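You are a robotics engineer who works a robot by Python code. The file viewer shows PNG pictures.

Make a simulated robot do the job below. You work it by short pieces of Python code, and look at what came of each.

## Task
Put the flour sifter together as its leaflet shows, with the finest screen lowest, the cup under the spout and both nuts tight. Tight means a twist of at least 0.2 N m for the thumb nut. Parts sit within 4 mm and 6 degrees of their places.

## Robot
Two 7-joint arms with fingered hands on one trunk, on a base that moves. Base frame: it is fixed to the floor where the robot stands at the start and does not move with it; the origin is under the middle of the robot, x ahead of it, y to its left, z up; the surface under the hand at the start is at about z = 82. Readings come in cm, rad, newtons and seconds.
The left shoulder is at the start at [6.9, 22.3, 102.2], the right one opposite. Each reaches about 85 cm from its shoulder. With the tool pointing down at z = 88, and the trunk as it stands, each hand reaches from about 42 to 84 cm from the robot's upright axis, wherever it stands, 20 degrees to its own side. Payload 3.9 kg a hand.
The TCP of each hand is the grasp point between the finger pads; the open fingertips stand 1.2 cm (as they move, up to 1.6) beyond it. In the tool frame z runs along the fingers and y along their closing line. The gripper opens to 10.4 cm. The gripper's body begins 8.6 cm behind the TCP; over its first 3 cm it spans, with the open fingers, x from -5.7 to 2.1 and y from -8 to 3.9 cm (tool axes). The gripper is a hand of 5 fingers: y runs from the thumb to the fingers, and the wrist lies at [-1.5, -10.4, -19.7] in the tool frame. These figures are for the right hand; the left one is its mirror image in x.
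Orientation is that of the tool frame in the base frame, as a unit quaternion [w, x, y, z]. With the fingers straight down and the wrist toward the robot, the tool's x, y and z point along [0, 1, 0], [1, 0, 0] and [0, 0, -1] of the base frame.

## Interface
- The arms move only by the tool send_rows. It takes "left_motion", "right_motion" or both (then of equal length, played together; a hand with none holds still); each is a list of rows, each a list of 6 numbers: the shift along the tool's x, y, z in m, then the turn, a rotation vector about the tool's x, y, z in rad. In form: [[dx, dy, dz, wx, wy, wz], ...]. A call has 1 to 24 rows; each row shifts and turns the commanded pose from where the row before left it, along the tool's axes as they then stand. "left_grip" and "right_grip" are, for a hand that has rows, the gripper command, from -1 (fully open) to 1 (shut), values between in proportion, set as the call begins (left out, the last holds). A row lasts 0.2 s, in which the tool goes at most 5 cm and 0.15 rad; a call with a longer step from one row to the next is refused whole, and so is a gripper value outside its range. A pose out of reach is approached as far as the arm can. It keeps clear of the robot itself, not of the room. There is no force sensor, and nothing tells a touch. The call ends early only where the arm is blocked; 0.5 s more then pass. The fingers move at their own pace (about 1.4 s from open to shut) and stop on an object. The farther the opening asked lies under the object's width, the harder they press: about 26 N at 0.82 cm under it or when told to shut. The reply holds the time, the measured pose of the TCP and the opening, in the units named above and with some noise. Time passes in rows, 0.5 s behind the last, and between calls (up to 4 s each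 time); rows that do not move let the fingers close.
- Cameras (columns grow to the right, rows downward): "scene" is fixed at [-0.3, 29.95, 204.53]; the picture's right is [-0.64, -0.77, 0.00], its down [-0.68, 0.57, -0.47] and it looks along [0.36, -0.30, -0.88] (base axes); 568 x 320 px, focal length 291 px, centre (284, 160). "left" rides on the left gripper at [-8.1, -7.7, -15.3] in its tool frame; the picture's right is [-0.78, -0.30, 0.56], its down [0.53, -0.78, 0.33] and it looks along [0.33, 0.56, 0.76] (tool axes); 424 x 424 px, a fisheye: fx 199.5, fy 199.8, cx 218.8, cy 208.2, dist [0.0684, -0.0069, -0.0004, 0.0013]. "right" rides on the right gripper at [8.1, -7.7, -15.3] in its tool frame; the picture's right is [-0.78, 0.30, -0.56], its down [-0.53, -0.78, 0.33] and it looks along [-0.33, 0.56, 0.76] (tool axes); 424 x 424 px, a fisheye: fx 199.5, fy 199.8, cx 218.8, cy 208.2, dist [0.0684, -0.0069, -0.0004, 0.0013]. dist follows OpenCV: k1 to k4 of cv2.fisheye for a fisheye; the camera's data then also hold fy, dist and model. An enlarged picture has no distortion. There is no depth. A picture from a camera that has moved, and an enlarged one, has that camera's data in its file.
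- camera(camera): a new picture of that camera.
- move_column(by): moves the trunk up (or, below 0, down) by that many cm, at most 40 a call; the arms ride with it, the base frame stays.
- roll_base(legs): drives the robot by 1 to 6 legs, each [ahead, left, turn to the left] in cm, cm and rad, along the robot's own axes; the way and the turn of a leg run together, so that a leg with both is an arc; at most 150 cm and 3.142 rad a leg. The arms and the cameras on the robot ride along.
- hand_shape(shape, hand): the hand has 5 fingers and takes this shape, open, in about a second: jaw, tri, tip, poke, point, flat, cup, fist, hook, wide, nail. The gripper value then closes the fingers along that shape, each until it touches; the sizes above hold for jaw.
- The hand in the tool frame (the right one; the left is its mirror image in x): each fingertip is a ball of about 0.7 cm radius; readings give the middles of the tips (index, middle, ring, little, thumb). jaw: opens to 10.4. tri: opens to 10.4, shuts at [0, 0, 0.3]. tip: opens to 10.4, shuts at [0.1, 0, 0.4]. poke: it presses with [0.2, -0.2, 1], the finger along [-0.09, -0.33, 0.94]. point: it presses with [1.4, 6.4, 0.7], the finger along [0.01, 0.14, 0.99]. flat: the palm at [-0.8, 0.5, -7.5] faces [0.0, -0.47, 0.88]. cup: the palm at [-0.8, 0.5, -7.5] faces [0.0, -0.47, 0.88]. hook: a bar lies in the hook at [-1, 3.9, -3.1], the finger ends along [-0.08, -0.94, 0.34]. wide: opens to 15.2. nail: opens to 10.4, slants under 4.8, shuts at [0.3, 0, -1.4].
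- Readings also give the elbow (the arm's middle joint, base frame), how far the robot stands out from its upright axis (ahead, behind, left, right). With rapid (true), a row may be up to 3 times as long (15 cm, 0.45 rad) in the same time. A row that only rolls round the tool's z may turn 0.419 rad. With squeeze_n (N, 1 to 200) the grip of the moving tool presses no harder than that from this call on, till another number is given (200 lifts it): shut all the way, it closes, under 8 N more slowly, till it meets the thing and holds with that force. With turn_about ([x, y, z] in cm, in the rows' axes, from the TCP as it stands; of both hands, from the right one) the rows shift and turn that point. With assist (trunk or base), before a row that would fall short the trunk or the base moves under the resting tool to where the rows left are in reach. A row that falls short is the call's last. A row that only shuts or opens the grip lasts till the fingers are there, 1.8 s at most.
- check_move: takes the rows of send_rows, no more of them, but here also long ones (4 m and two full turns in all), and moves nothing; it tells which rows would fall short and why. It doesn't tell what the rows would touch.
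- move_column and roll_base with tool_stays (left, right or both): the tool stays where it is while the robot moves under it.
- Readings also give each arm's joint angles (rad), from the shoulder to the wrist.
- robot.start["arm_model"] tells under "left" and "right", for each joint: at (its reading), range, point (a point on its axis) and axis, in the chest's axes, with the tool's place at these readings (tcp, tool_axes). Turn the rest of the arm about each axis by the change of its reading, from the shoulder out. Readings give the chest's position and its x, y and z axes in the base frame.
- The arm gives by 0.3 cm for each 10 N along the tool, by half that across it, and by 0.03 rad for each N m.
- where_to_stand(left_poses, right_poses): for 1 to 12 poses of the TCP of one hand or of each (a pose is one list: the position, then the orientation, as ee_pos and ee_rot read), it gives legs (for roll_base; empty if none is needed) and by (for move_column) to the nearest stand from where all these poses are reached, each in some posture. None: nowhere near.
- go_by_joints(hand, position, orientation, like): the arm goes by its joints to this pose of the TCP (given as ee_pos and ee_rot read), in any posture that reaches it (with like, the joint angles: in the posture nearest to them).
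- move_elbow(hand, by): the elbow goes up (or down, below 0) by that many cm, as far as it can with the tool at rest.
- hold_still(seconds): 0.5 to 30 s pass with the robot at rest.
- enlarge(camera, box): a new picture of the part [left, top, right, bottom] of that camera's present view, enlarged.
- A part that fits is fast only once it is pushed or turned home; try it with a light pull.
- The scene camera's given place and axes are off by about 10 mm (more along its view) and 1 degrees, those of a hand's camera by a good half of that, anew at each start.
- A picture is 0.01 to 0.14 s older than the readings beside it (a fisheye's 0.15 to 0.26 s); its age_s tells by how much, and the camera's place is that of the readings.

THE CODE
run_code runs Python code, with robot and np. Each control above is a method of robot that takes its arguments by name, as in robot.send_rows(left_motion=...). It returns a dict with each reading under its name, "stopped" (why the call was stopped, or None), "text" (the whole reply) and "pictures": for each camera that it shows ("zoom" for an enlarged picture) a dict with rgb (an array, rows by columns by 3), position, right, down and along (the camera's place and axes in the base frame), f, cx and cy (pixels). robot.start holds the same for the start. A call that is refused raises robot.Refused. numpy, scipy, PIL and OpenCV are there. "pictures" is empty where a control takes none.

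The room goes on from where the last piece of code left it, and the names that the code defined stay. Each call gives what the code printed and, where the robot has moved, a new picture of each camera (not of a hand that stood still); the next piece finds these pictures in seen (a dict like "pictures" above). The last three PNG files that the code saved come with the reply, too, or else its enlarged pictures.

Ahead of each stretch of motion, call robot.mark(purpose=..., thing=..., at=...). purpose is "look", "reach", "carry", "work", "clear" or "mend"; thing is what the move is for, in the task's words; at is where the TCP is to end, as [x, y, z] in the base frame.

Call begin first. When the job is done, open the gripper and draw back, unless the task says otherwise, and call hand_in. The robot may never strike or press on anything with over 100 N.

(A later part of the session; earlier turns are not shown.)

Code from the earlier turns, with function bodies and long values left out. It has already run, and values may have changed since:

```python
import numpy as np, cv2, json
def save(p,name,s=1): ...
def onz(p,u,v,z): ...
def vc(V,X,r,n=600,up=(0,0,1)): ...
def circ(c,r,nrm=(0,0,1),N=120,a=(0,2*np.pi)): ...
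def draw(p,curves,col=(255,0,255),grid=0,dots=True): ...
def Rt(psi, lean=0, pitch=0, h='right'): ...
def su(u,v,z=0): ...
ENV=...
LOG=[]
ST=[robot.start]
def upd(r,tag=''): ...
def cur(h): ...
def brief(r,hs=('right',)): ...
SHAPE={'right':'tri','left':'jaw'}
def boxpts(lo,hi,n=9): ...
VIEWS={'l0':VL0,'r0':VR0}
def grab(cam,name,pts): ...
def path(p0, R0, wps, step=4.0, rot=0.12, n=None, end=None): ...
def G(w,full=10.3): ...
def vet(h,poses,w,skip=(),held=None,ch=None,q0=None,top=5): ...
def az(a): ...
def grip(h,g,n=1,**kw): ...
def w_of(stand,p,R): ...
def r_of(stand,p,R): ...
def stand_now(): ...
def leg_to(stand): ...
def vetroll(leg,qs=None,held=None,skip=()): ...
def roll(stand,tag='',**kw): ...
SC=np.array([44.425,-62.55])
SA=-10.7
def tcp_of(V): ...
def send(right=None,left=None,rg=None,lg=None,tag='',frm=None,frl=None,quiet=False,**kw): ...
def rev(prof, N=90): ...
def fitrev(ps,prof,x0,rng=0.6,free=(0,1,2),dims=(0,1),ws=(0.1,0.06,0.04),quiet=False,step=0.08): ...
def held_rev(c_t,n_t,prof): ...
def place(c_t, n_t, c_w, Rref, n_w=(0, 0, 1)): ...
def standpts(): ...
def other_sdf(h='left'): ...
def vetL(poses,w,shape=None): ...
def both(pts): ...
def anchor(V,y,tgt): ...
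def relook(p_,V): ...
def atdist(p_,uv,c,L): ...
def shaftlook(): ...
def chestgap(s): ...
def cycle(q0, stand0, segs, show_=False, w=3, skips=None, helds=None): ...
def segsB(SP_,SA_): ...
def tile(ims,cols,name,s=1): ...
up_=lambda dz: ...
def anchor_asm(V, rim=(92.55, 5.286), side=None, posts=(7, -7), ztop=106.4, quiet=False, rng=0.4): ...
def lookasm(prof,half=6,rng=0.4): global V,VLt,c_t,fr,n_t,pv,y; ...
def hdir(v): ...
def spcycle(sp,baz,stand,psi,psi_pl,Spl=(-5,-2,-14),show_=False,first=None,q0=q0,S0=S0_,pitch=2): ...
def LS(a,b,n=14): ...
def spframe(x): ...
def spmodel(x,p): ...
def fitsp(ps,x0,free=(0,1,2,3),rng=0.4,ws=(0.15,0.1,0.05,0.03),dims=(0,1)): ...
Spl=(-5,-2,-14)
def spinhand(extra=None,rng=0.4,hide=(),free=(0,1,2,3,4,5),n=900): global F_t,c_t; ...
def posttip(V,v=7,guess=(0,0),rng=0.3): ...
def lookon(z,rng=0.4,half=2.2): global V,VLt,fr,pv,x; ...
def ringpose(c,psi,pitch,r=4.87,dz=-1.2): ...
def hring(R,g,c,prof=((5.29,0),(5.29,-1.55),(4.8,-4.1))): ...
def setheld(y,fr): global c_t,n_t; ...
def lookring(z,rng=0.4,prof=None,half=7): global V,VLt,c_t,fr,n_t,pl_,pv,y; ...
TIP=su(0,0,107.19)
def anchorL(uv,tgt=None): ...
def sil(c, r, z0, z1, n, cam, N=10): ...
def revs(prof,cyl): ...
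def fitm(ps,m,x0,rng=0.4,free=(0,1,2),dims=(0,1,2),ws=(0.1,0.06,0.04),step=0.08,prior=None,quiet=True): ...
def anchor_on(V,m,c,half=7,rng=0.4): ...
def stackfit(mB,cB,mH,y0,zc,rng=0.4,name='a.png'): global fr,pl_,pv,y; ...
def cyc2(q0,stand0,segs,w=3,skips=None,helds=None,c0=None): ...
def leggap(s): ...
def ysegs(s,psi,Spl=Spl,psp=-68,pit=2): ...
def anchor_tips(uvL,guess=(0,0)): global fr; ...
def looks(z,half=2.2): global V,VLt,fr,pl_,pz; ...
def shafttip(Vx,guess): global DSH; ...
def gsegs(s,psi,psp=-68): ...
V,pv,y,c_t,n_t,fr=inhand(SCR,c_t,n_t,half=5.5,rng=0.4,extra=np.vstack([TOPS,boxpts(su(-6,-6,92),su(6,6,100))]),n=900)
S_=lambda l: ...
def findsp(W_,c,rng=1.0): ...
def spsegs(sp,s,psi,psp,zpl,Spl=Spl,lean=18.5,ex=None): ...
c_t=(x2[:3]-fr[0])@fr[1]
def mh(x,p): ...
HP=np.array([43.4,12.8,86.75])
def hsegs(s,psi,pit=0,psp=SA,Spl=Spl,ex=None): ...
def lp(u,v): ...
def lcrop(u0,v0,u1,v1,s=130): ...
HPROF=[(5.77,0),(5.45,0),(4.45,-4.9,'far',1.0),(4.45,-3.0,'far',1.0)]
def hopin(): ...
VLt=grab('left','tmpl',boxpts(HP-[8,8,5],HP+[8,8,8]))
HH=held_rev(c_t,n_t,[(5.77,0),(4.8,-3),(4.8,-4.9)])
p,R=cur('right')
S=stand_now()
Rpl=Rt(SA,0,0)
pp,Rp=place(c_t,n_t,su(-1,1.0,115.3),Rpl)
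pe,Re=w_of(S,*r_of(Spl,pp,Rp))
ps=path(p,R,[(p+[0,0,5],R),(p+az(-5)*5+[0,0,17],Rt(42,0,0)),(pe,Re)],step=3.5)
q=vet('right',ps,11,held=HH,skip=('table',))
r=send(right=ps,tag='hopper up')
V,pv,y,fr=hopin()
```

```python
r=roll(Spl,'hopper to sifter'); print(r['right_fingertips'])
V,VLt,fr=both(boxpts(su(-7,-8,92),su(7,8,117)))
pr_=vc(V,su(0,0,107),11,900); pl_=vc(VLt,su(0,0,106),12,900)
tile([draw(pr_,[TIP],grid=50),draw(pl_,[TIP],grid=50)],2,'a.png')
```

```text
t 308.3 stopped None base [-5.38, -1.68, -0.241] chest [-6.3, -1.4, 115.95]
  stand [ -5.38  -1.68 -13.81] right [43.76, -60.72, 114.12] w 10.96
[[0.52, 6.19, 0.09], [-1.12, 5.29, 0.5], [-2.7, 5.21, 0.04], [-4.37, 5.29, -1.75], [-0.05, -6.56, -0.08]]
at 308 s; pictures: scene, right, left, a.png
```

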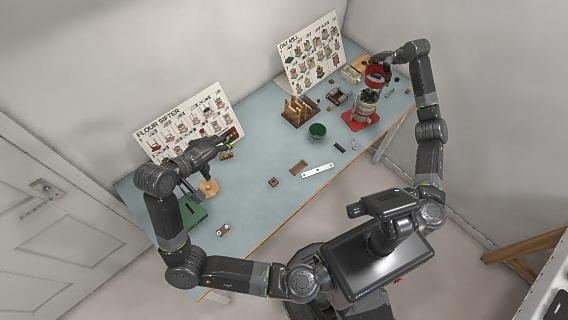

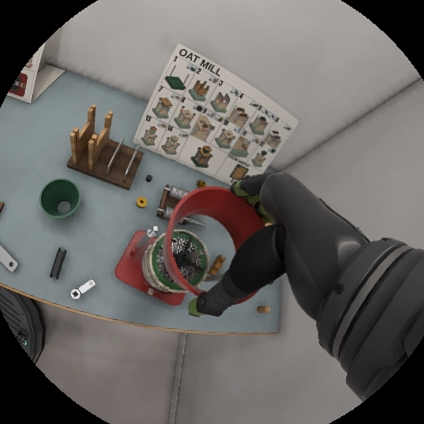

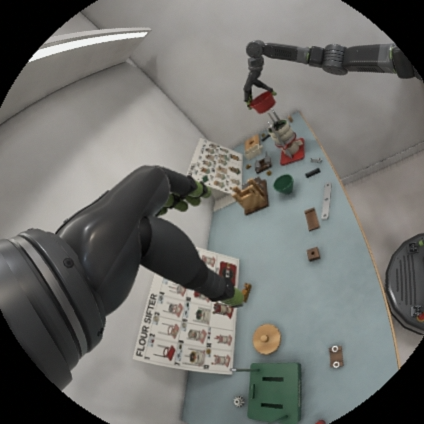

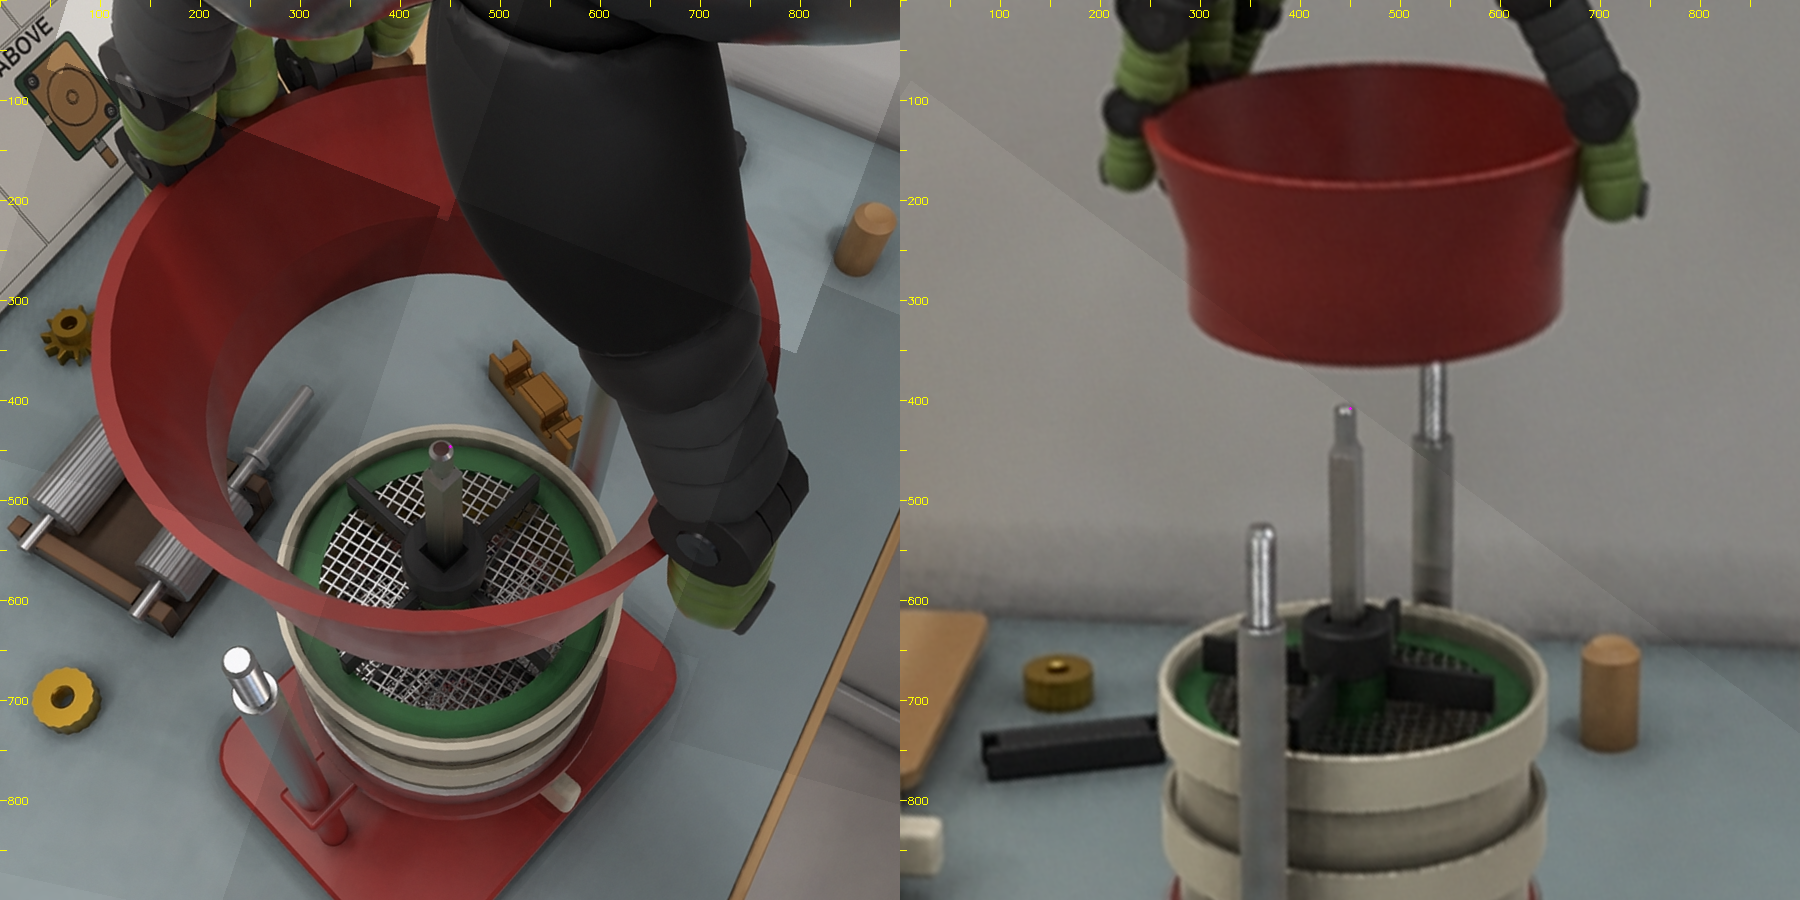

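```python
anchor(V,onz(pr_,442,449,TIP[2]),TIP); anchorL((446,409)); fr=tcp_of(V)
mHop=revs([(5.77,0),(5.45,0),(4.8,-4.9,'near',1.4)],[(4.8,-4.8,-3.1)])
c=fr[0]+fr[1]@c_t; nn=fr[1]@n_t
pv=vc(V,c-[0,0,2],7.5,900); pl_=vc(VLt,c-[0,0,2],7.5,900)
y=fitm([pv,pl_],mHop,list(c)+[0,nn[0]/nn[2],nn[1]/nn[2]],rng=0.4,free=(0,1,2,4,5),step=0.1,quiet=False); setheld(y,fr); print(np.round(y[:2]-SC,2))
tile([draw(p_,[a for a,b in mHop(y,p_)],grid=50) for p_ in (pv,pl_)],2,'a.png')
```

```text
left shift [-0.1  -0.02  0.02]
fit [ 4.35340e+01 -6.10940e+01  1.15536e+02  0.00000e+00  1.80000e-02
  2.00000e-03] med 0.015 inl 0.74
in tool [-0.14 -0.23 -1.26] [ 0.05  -0.002 -0.999] tilt 1.0
[-0.89  1.46]
at 308 s; pictures: a.png
```

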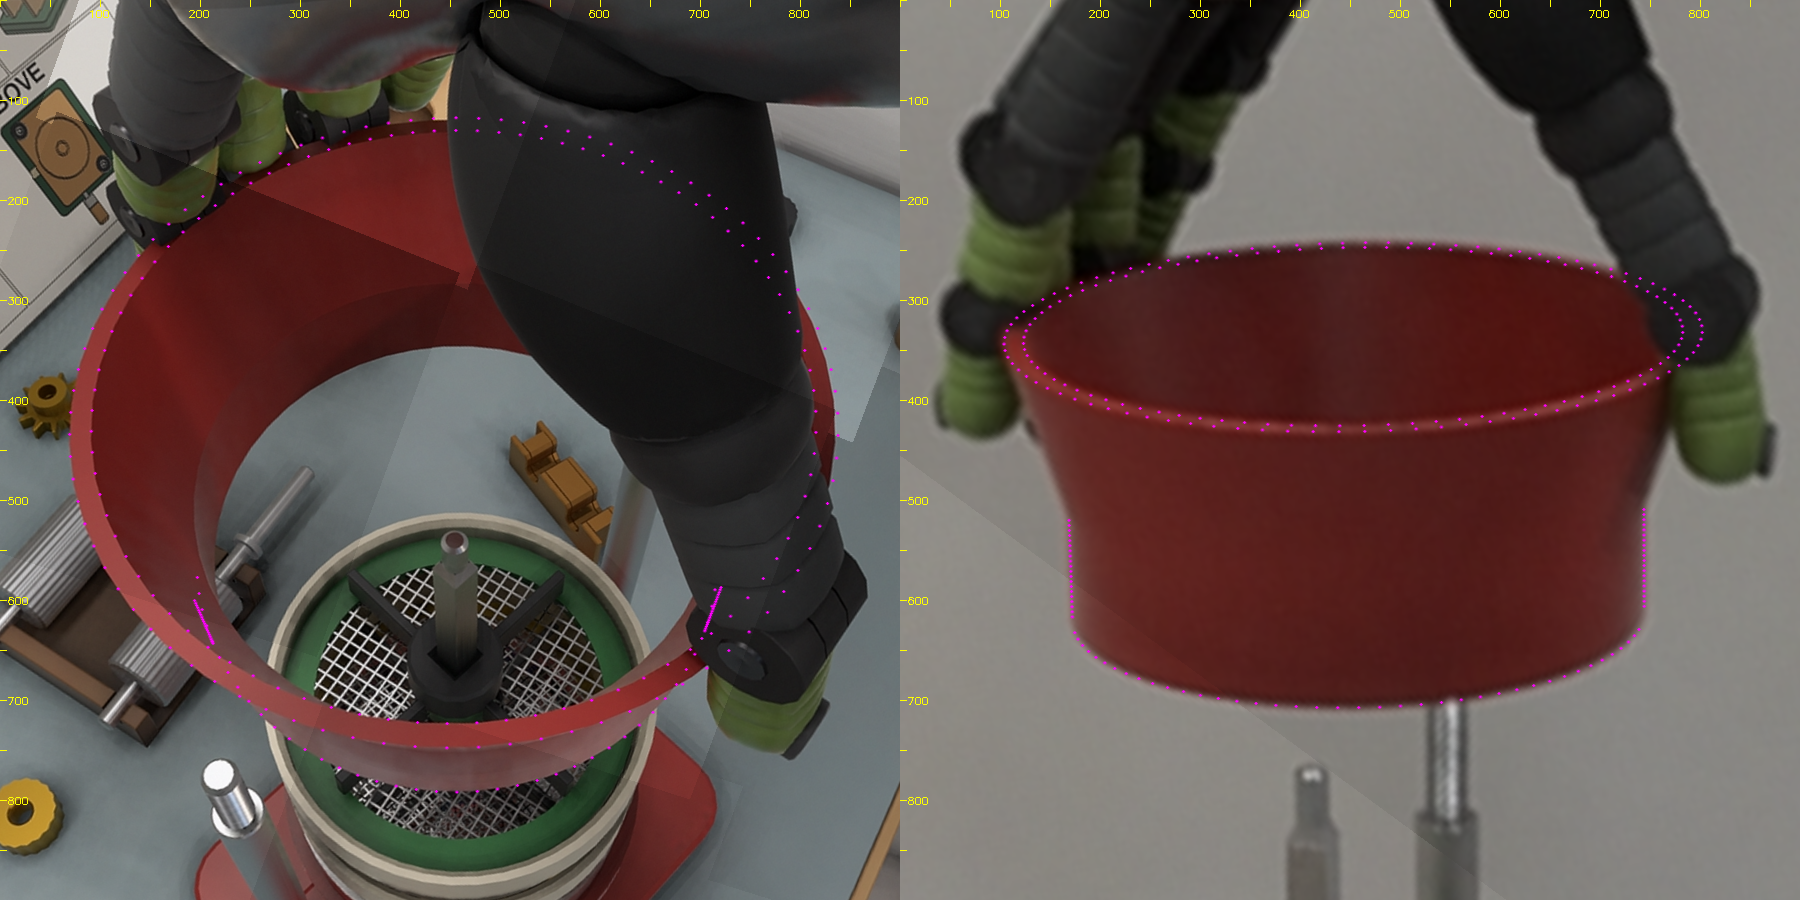

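```python
HH=held_rev(c_t,n_t,[(5.77,0),(4.8,-3),(4.8,-4.9)])
Rpl=Rt(SA,0,0); p1,R1=place(c_t,n_t,su(0,0,112.5),Rpl); p2,_=place(c_t,n_t,su(0,0,104.65),Rpl)
ps=path(*fr,[(p1,R1),(p2,R1)],step=2.2); vet('right',ps,11,held=HH,skip=('table',))
r=send(right=ps,frm=fr,tag='hopper down'); print(r['right_fingertips'])
V,VLt,fr=both(boxpts(su(-7,-8,94),su(7,8,108)))
pr_=vc(V,su(0,0,102),8.5,900); pl_=vc(VLt,su(0,0,101.5),8,900)
tile([draw(pr_,[TIP],grid=50),draw(pl_,[TIP],grid=50)],2,'a.png')
```

```text
rows 8 margin 0.45 (row 0 j6) dq 0.05 q [1.36, 0.85, -0.68, 0.96, 1.12, -1.37, -0.12] sw 50 elb [8.0, -52.0, 112.0] [(0.4, 'ring1', 'held', 7), (0.5, 'postL', 'held', 6), (0.5, 'postR', 'held', 6), (3.3, 'shaft', 'thumb', 7), (3.3, 'sp1', 'held', 6)]
t 310.2 stopped None base [-5.38, -1.68, -0.241] chest [-6.3, -1.45, 115.95]
  right [44.55, -62.27, 103.22] [-0.017, 0.77, 0.637, 0.018] w 11.08 q [1.34, 0.85, -0.66, 0.99, 1.1, -1.38, -0.1] elb [7.81, -52.12, 111.16] sw 49
  err right [-0.14  0.13 -0.18] [ 0.01  0.08 -0.1 ]
[[0.57, 5.97, 0.14], [-1.12, 5.29, 0.5], [-2.87, 5.04, 0.13], [-4.37, 5.29, -1.75], [-0.07, -6.68, -0.13]]
at 310 s; pictures: scene, right, a.png
```

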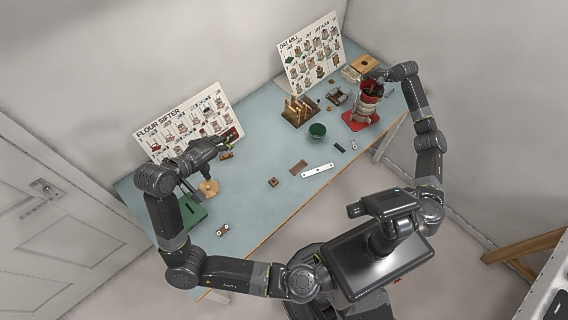

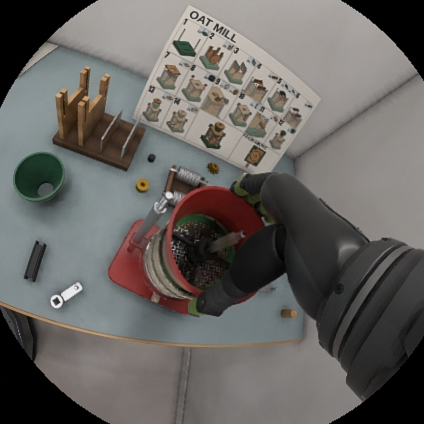

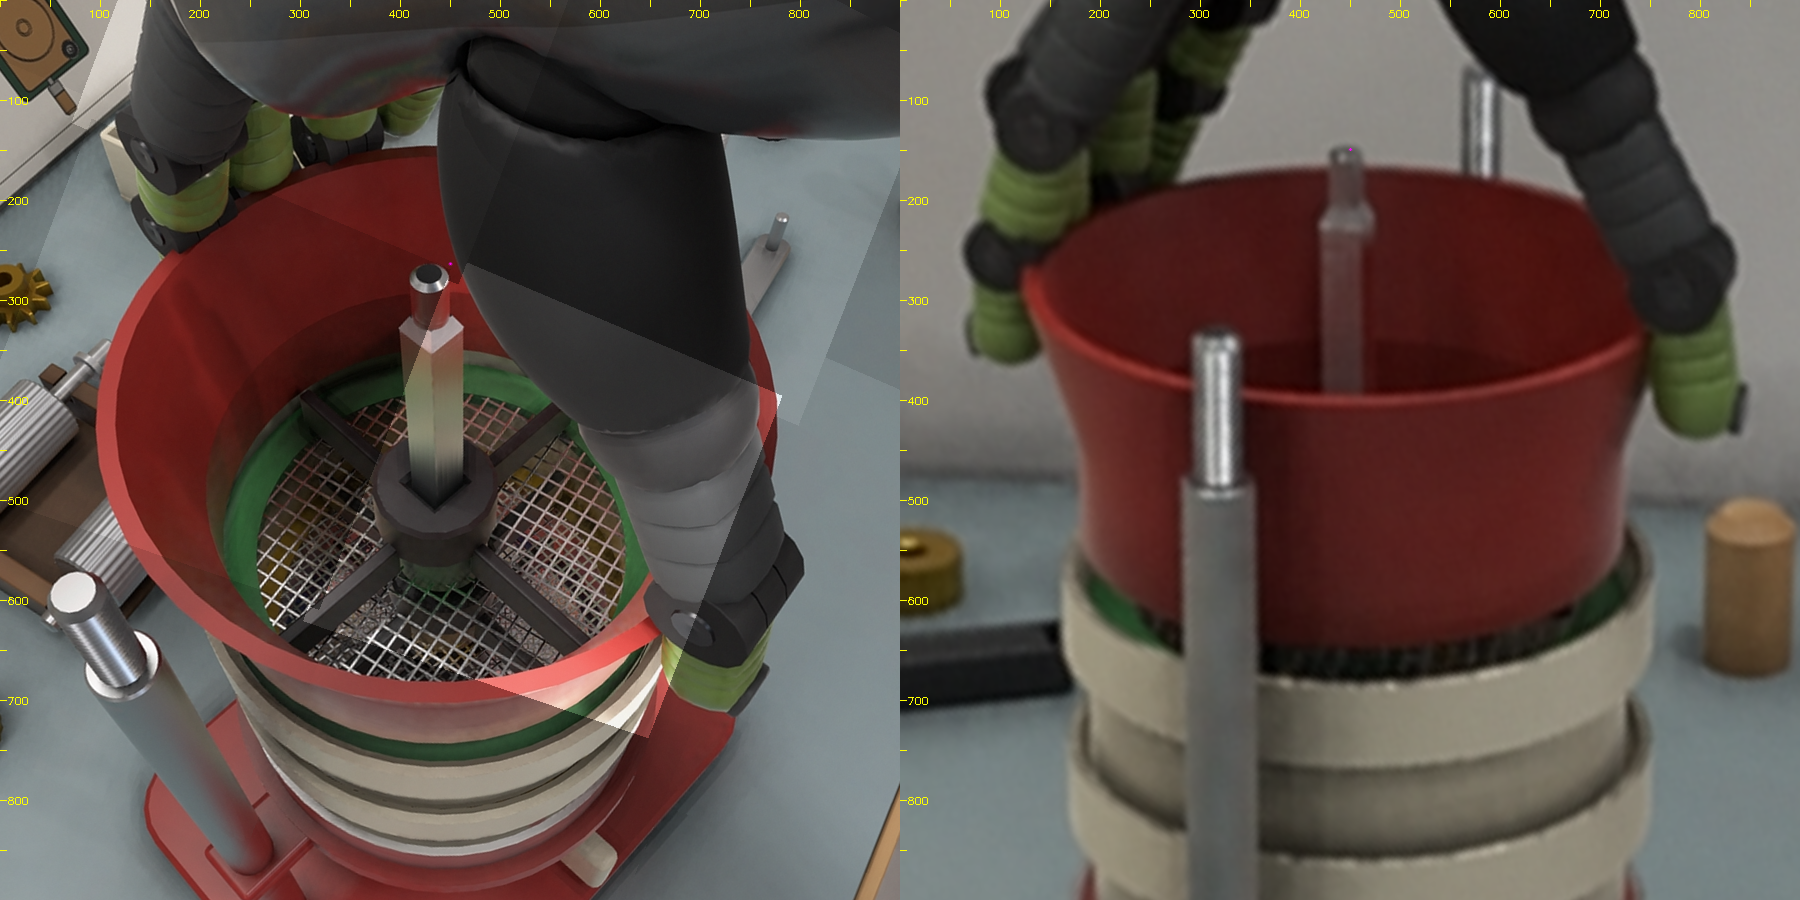

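```python
anchor(V,onz(pr_,429,273,TIP[2]),TIP); anchorL((446,151)); fr=tcp_of(V)
cB=su(0,0,99.2)
pv=vc(V,su(0,0,101.5),7.5,900); pl_=vc(VLt,su(0,0,101.5),7.5,900)
def mRg(x,p):
    if p is pv: return rev([(5.29,0,'near',0.9),(5.0,0,'near',0.75),(5.29,-1.15,'near',0.9)])(x,p)
    return revs([(5.29,-1.15,'near',1.3)],[(5.29,-1.1,-0.05)])(x,p)
def mHp(x,p):
    if p is pv: return rev([(5.77,0),(5.45,0),(4.8,-4.9,'near',0.7),(4.45,-4.9,'far',1.2)])(x,p)
    return revs([(5.77,0),(4.8,-4.9,'near',1.3)],[(4.8,-4.8,-3.1)])(x,p)
yb=fitm([pv,pl_],mRg,list(cB),rng=0.3,free=(0,1,2),step=0.06,quiet=False)
c=fr[0]+fr[1]@c_t; nn=fr[1]@n_t
y=fitm([pv,pl_],mHp,list(c)+[0,nn[0]/nn[2],nn[1]/nn[2]],rng=0.4,free=(0,1,2,4,5),step=0.1,quiet=False); setheld(y,fr)
nn=np.array([y[4],y[5],1]); bot=y[:3]-4.9*nn; print('ring',np.round(yb[:3]-cB,2),'bottom rel ring',np.round(bot-yb[:3],2))
tile([draw(p_,[a for a,b in mHp(y,p_)+mRg(yb,p_)],grid=50) for p_ in (pv,pl_)],2,'a.png')
```

```text
left shift [-0.07 -0.02  0.03]
fit [ 44.288 -62.737  98.953   0.      0.      0.   ] med 0.018 inl 0.59
fit [ 4.43290e+01 -6.26880e+01  1.04757e+02  0.00000e+00 -2.00000e-03
 -5.00000e-03] med 0.014 inl 0.67
in tool [-0.04 -0.37 -1.69] [ 0.045 -0.003 -0.999] tilt 0.3
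ring [-0.14 -0.19 -0.25] bottom rel ring [0.05 0.07 0.9 ]
at 310 s; pictures: a.png
```

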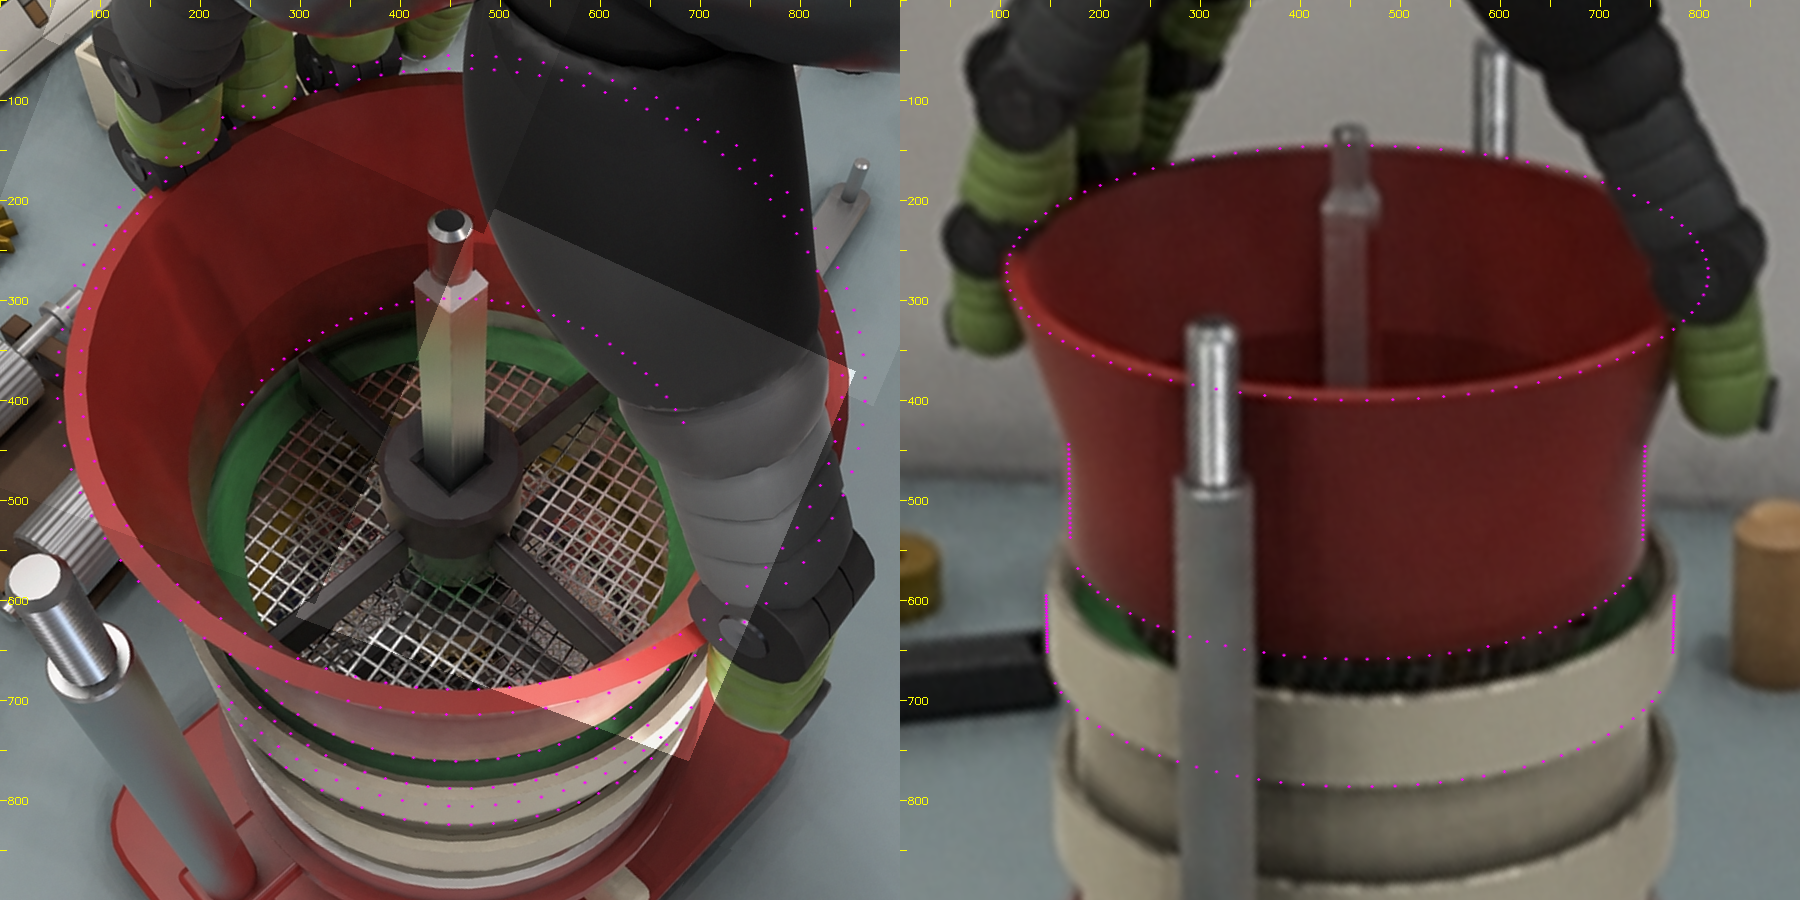

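```python
yh=fitrev([pv],HPROF,list(y[:3]-[0,0,0.3]),rng=0.5,free=(0,1,2,4,5),dims=(0,1,2),ws=(0.12,0.08,0.05,0.03),step=0.08)
nn=np.array([yh[4],yh[5],1]); bot=yh[:3]-4.9*nn; print(np.round(bot,2))
def mRg2(x,p): return rev([(5.29,0,'near',0.95),(5.29,-1.4,'near',0.8)])(x,p)
yb=fitm([pv],mRg2,list(bot-[0,0,0.66]),rng=0.3,free=(0,1),dims=(0,1),step=0.04,quiet=False); print(np.round(bot-yb[:3],2))
pz=vc(V,yb[:3]+[-2,3,0],5,1100)
pz['c0']=pv['c0']; tile([draw(pv,[a for a,b in rev(HPROF)(yh,pv)+mRg2(yb,pv)],grid=50),draw(pz,[a for a,b in mRg2(yb,pz)],grid=50)],2,'a.png')
```

```text
fit [ 4.44890e+01 -6.27980e+01  1.04238e+02  0.00000e+00 -3.00000e-03
 -6.00000e-03] med 0.004 inl 0.98
[ 44.5  -62.77  99.34]
fit [ 44.304 -62.538  98.678   0.      0.      0.   ] med 0.022 inl 0.56
[ 0.2  -0.23  0.66]
at 310 s; pictures: a.png
```

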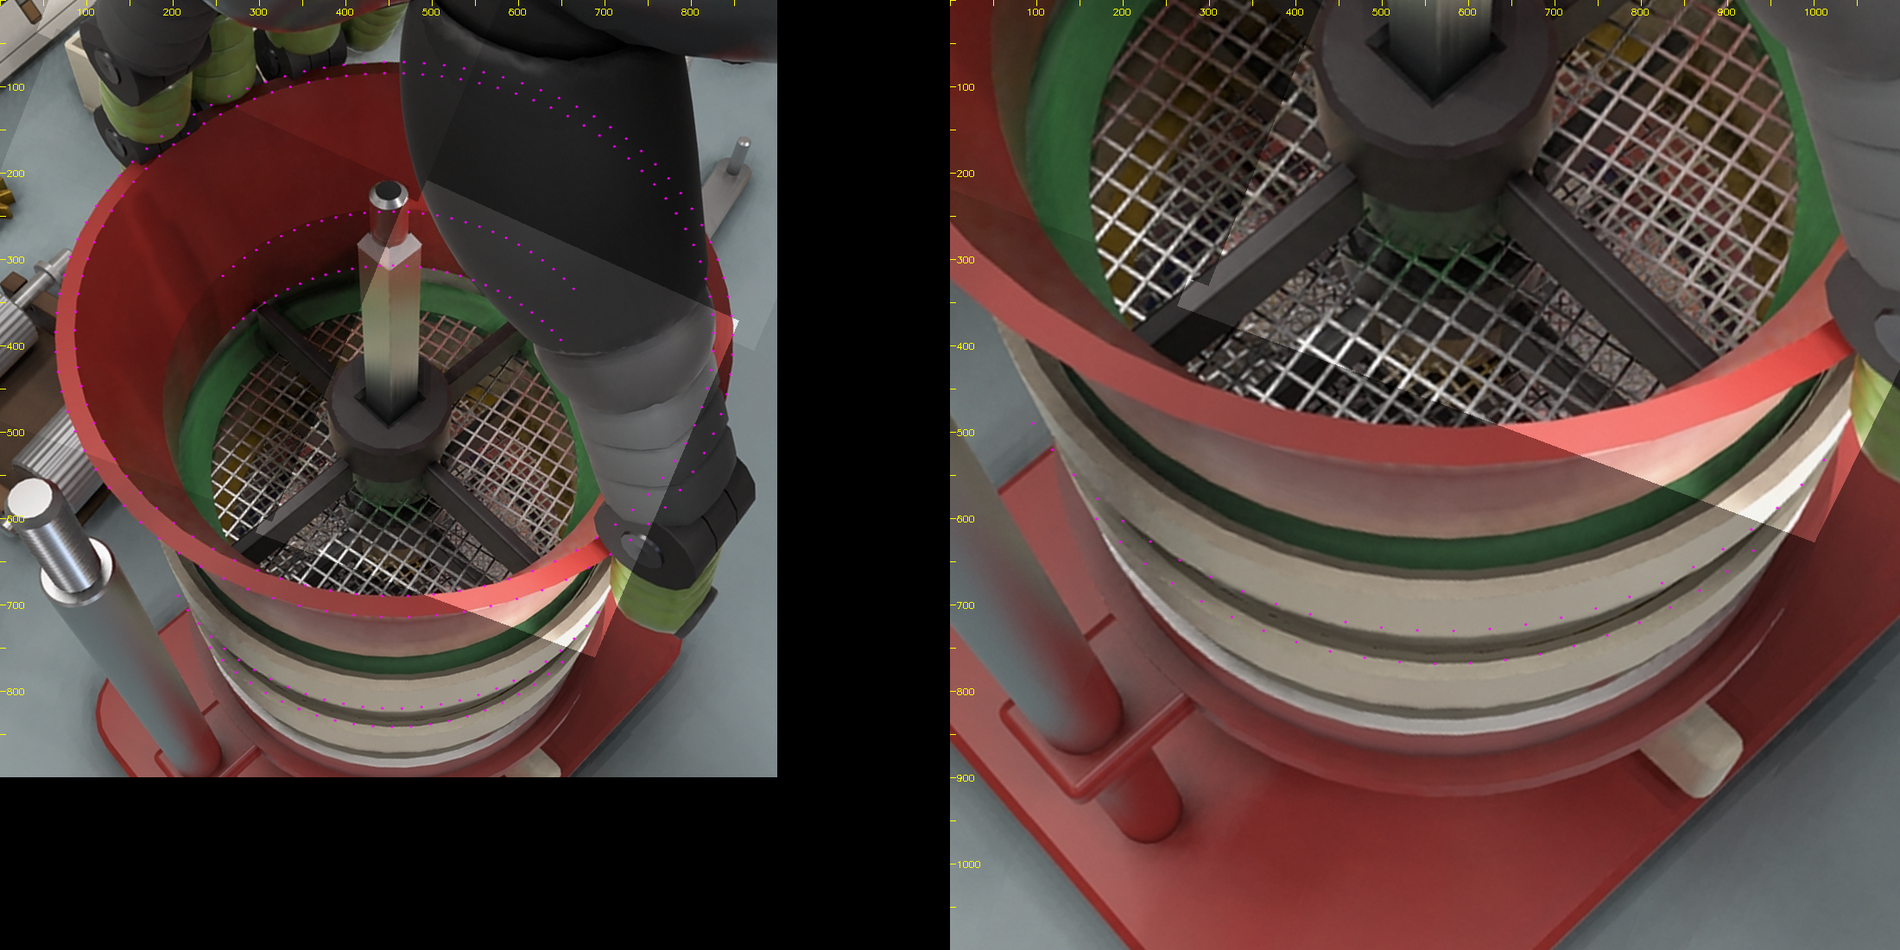

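```python
def mRg3(x,p): return rev([(5.29,-1.4,'near',0.85),(5.29,-3.3,'near',0.7),(4.0,-0.7,'far',1.6)])(x,p)
aw=np.array(pv['along']); aw[2]=0; aw/=np.linalg.norm(aw)
x0=yb[:3]+aw*0.38
for p_ in (pv,pz): p_['c0']=x0.copy()
def mRg4(x,p): return rev([(5.29,-1.4,'near',0.85),(5.29,-3.3,'near',0.7)])(x,p)
yb2=fitm([pz],mRg4,list(x0),rng=0.15,free=(0,1),dims=(0,1),step=0.03,quiet=False); print(np.round(bot-yb2[:3],2))
tile([draw(pv,[a for a,b in mRg3(yb2,pv)],grid=50),draw(pz,[a for a,b in mRg4(yb2,pz)+rev([(5.29,0,'near',1.0),(4.9,0,'near',1.0)])(yb2,pz)],grid=50)],2,'a.png')
```

```text
fit [ 44.427 -62.804  98.678   0.      0.      0.   ] med 0.01 inl 0.88
[0.08 0.04 0.66]
at 310 s; pictures: a.png
```

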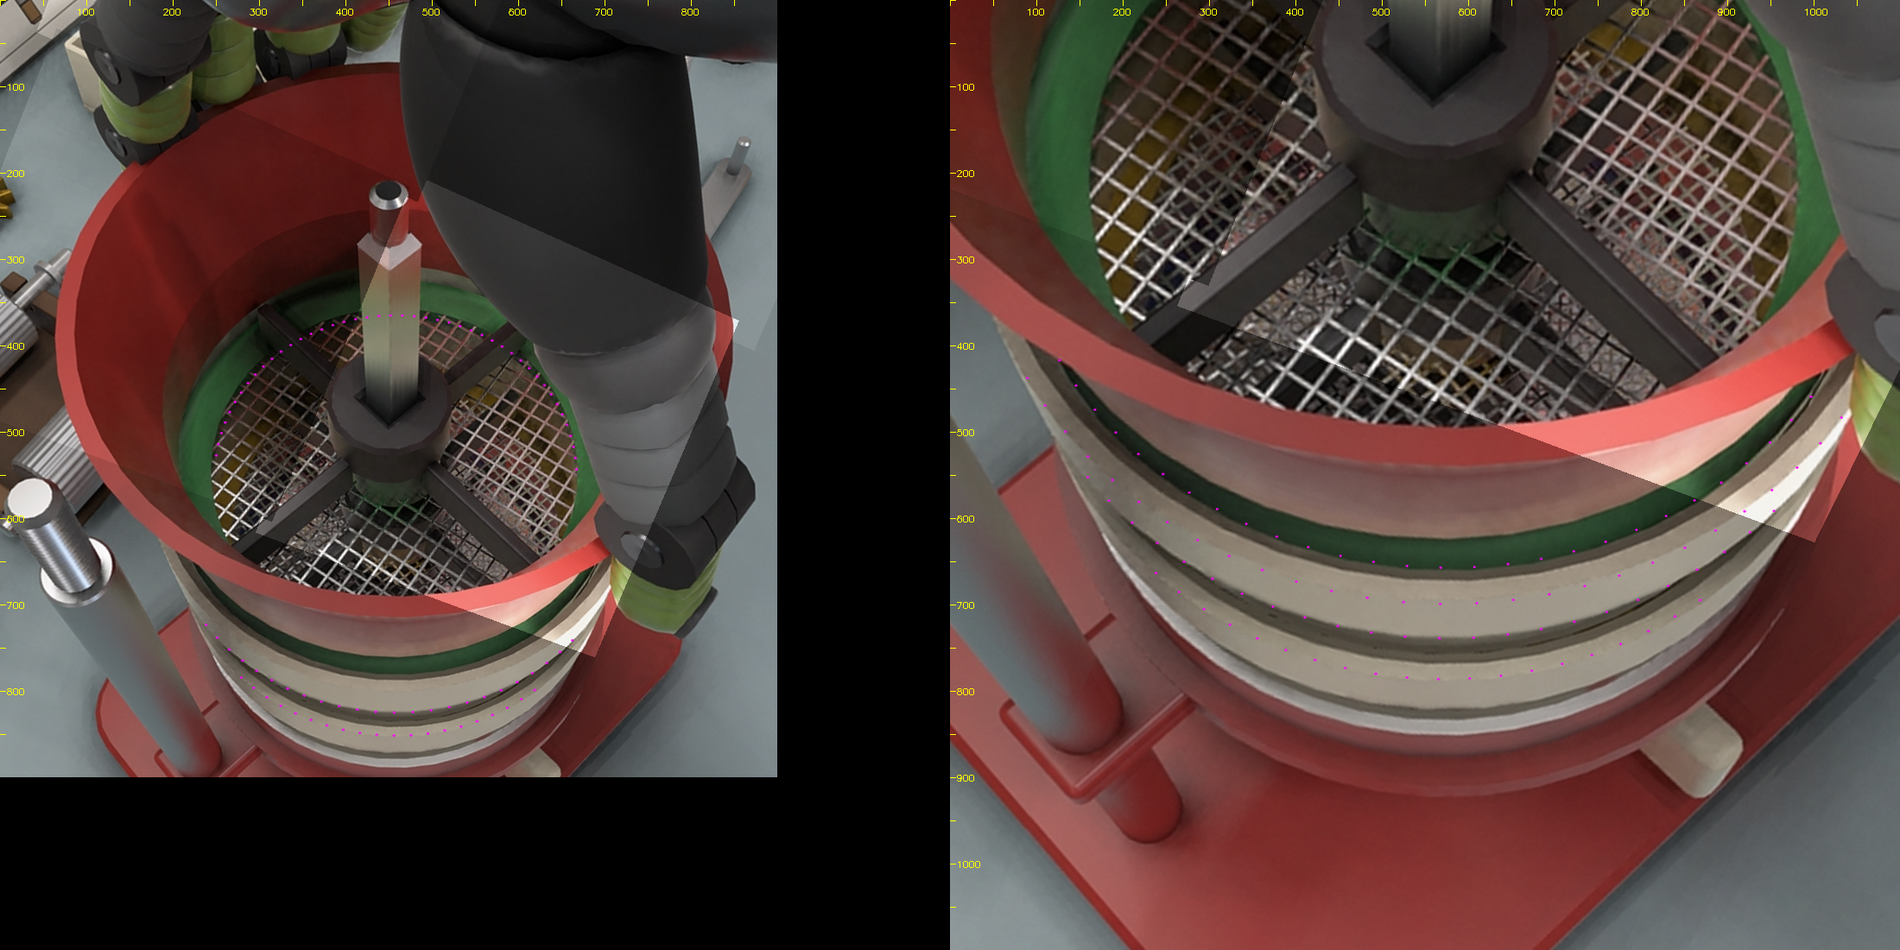

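```python
p,R=fr
ps=[(p+[-0.08,-0.04,-0.3],R),(p+[-0.08,-0.04,-0.7],R),(p+[-0.08,-0.04,-1.05],R),(p+[-0.08,-0.04,-1.3],R)]
r=send(right=ps,frm=fr,tag='hopper in'); print(r['right_fingertips'])
V,VLt,fr=both(boxpts(su(-7,-8,94),su(7,8,108)))
pr_=vc(V,su(0,0,101),8.5,900); pl_=vc(VLt,su(0,0,101.5),8,900)
tile([draw(pr_,[TIP],grid=50),draw(pl_,[TIP],grid=50)],2,'a.png')
```

```text
t 311.4 stopped None base [-5.38, -1.68, -0.241] chest [-6.42, -1.41, 115.96]
  right [44.71, -62.22, 102.19] [-0.017, 0.771, 0.636, 0.018] w 11.07 q [1.32, 0.85, -0.66, 0.99, 1.1, -1.36, -0.1] elb [7.72, -52.44, 110.61] sw 50
  err right [0.08 0.46 0.42] [-0.04  0.11 -0.03]
[[0.57, 5.97, 0.14], [-1.12, 5.29, 0.5], [-2.83, 5.22, 0.17], [-4.37, 5.29, -1.75], [-0.07, -6.68, -0.13]]
at 311 s; pictures: scene, right, a.png
```

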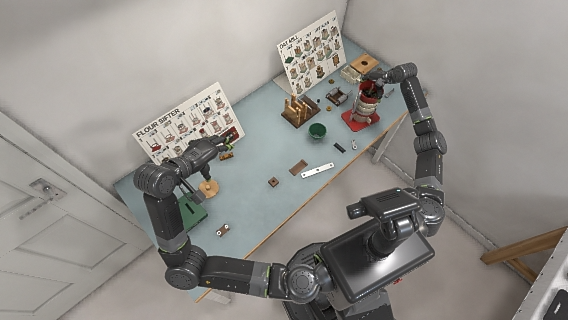

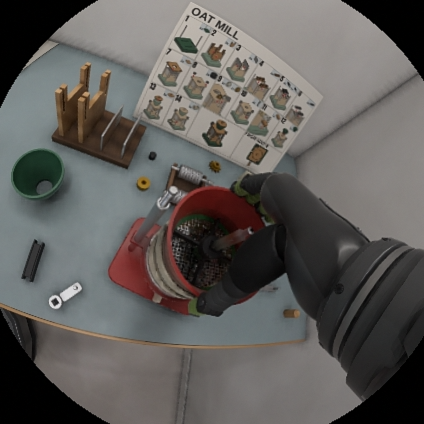

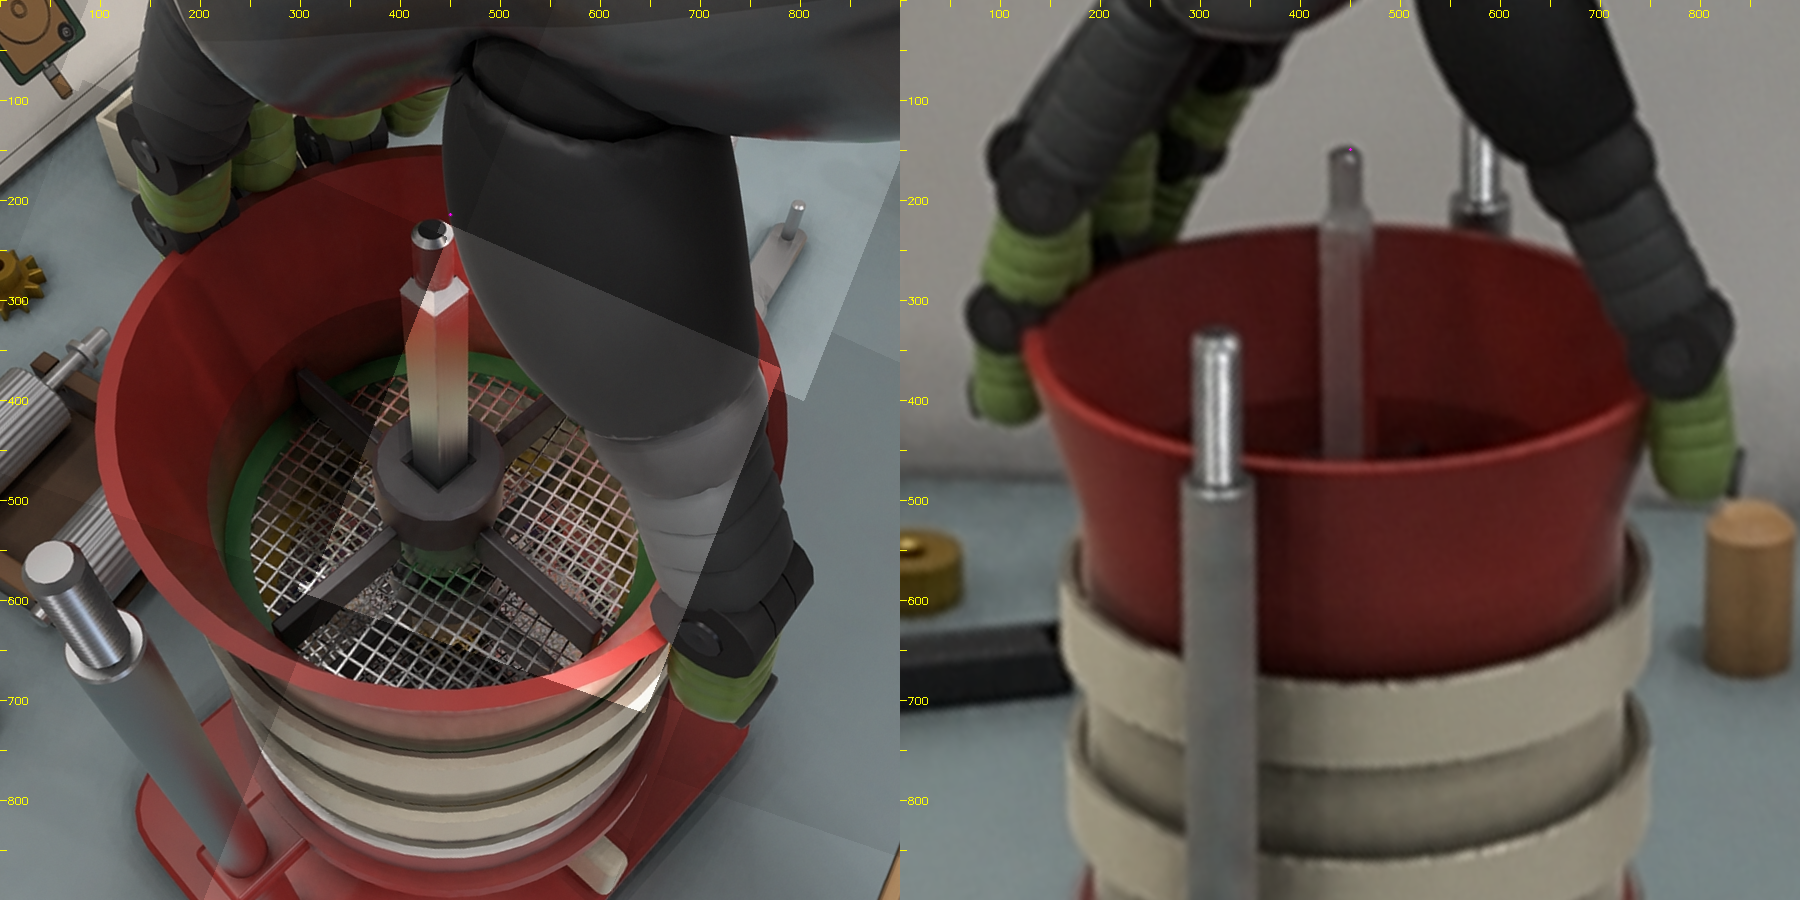

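```python
print([l[0] for l in LOG if 'nail' in l[0]])
V41=VIEWS['r41']; L41=VIEWS['l41']; S41=VIEWS['s41']
pa=vc(V41,(34,-29,82.5),5,460); pb=vc(L41,(35.7,-24,82.5),9,460); pc=vc(S41,(35.7,-24,82.5),9,460)
print('right',np.round(onz(pa,201,285,82.5),2),np.round(onz(pa,391,53,82.5),2))
for p_,uvs in ((pb,[(291,110),(222,226),(148,355)]),(pc,[(360,128),(222,225),(81,326)])):
    X=np.array([onz(p_,*uv,82.5) for uv in uvs]); print(np.round(X,2).tolist(),np.degrees(np.arctan2(*(X[2]-X[0])[[1,0]])).round(1),np.linalg.norm(X[2]-X[0]).round(2))
p,R=cur('right'); BARc=np.array([35.9,-24.0,82.5]); SHAPE['right']='nail'
Rb=Rt(-17,0,0)
for S2 in (stand_now(),):
  for pit in (0,5,10):
    Rb=Rt(-17,0,pit)
    segs=[('move',[(p+[0,0,3],R),(p+[-0.5,1,9.5],R),(p+[-2,12,10],Rt(-12,0,pit))]),('move',[(BARc+[1,-6,16],Rt(-16,0,pit)),(BARc+[0,0,5],Rb),(BARc+[0,0,0],Rb)]),
      ('move',[(BARc+[0,0,5],Rb),(BARc+[3,-10,22],Rt(-14,0,pit)),(su(-1,9,110.5),Rt(SA,0,pit)),(su(0,0,110),Rt(SA,0,pit)),(su(0,0,103.5),Rt(SA,0,pit))])]
    print(pit,cyc2(ST[0]['right_joint angles'],S2,segs,skips={0:'all'})); 
cycle(ST[0]['right_joint angles'],stand_now(),segs,show_=True)
SHAPE['right']='wide'
```

```text
[]
right [ 33.84 -30.42  82.5 ] [ 35.96 -23.74  82.5 ]
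[[33.84, -30.86, 82.5], [36.03, -24.18, 82.5], [38.12, -17.53, 82.5]] 72.2 14.0
[[33.93, -30.67, 82.5], [36.08, -24.01, 82.5], [38.17, -17.33, 82.5]] 72.4 14.0
0 (np.float64(0.22), (-0.5, 'shaft', 'middle', 2), 39, array([ 1.34580223,  0.85019748, -0.67755614,  0.99994011,  1.07736364,
       -1.36949045, -0.10831138]))
5 (np.float64(0.25), (-0.5, 'shaft', 'middle', 2), 39, array([ 1.26586485,  0.90325554, -0.63771187,  1.10850556,  1.09602615,
       -1.28720603, -0.07120439]))
10 (np.float64(0.27), (-0.6, 'shaft', 'middle', 2), 39, array([ 1.18513877,  0.95155742, -0.59988159,  1.20150011,  1.11128217,
       -1.19374342, -0.0392197 ]))
  rows 8 margin 0.49 (row 3 j6) dq 0.22 q [1.31, 0.93, -0.63, 1.6, 1.02, -1.49, 0.37] sw 53 elb [6.0, -53.0, 111.0] [(-0.7, 'shaft', 'middle', 0), (1.8, 'postR', 'little', 0), (1.9, 'sp1', 'thumb', 0), (3.8, 'ring1', 'index', 0), (4.9, 'postL', 'index', 5)]
  rows 13 margin 0.27 (row 8 j4) dq 0.13 q [0.76, 0.66, -1.15, 2.12, 0.13, -1.51, 1.27] sw 62 elb [5.0, -46.0, 96.0] [(-0.9, 'table', 'thumb', 12), (7.3, 'postL', 'index', 0), (9.5, 'gfun', 'little', 11), (10.3, 'chan', 'little', 12), (11.6, 'shaft', 'little', 0)]
  rows 18 margin 0.27 (row 3 j4) dq 0.14 q [1.19, 0.95, -0.6, 1.2, 1.11, -1.19, -0.04] sw 53 elb [4.0, -54.0, 109.0] [(-0.6, 'shaft', 'middle', 17), (0.4, 'table', 'thumb', 0), (1.4, 'sp1', 'thumb', 17), (1.5, 'postR', 'little', 17), (3.5, 'ring1', 'thumb', 17)]
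at 311 s; pictures: none, as the robot has not moved
```

```python
robot.mark(purpose='clear',thing='hopper',at=[42.5,-50,112.5])
r=grip('right',G(13.2,15.15)); 
p,R=cur('right')
ps=path(p,R,[(p+[0,0,3],R),(p+[-0.5,1,9.5],Rt(SA,0,0)),(p+[-2,12,10],Rt(-12,0,0))]); vet('right',ps,13.2)
r=send(right=ps,tag='exit hopper')
V,VLt,fr=both(np.vstack([boxpts(su(-7,-8,94),su(7,8,108)),boxpts((32,-33,82),(40,-15,83),5)])); VIEWS['r44']=V; VIEWS['l44']=VLt
pr_=vc(V,su(0,0,102),9.5,900); pl_=vc(VLt,su(0,0,101.5),8,900)
tile([draw(pr_,[TIP],grid=50),draw(pl_,[TIP,circ(su(0,0,103.4),5.77)],grid=50)],2,'a.png')
```

```text
grip t 312.9 None w 13.26 [[0.58, 7.22, -0.62], [-1.08, 7.25, -0.44], [-2.8, 7.25, -0.91], [-4.29, 6.82, -2.81], [0.09, -7.46, -0.72]]
  rows 8 margin 0.36 (row 7 j6) dq 0.16 q [1.42, 0.84, -0.69, 1.43, 1.05, -1.65, 0.3] sw 51 elb [8.0, -52.0, 113.0] [(3.4, 'ring1', 'middle', 0), (3.4, 'shaft', 'middle', 0), (4.3, 'postR', 'little', 0), (5.5, 'postL', 'middle', 6), (5.6, 'sp1', 'thumb', 0)]
t 315.1 stopped None base [-5.38, -1.68, -0.241] chest [-6.51, -1.28, 116.28]
  right [42.65, -50.32, 112.13] [0.0, 0.775, 0.632, 0.0] w 13.17 q [1.41, 0.84, -0.68, 1.44, 1.04, -1.66, 0.3] elb [8.38, -52.11, 113.04] sw 51
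  err right [0.04 0.05 0.2 ] [0.   0.   0.39]
at 315 s; pictures: scene, right, a.png
```

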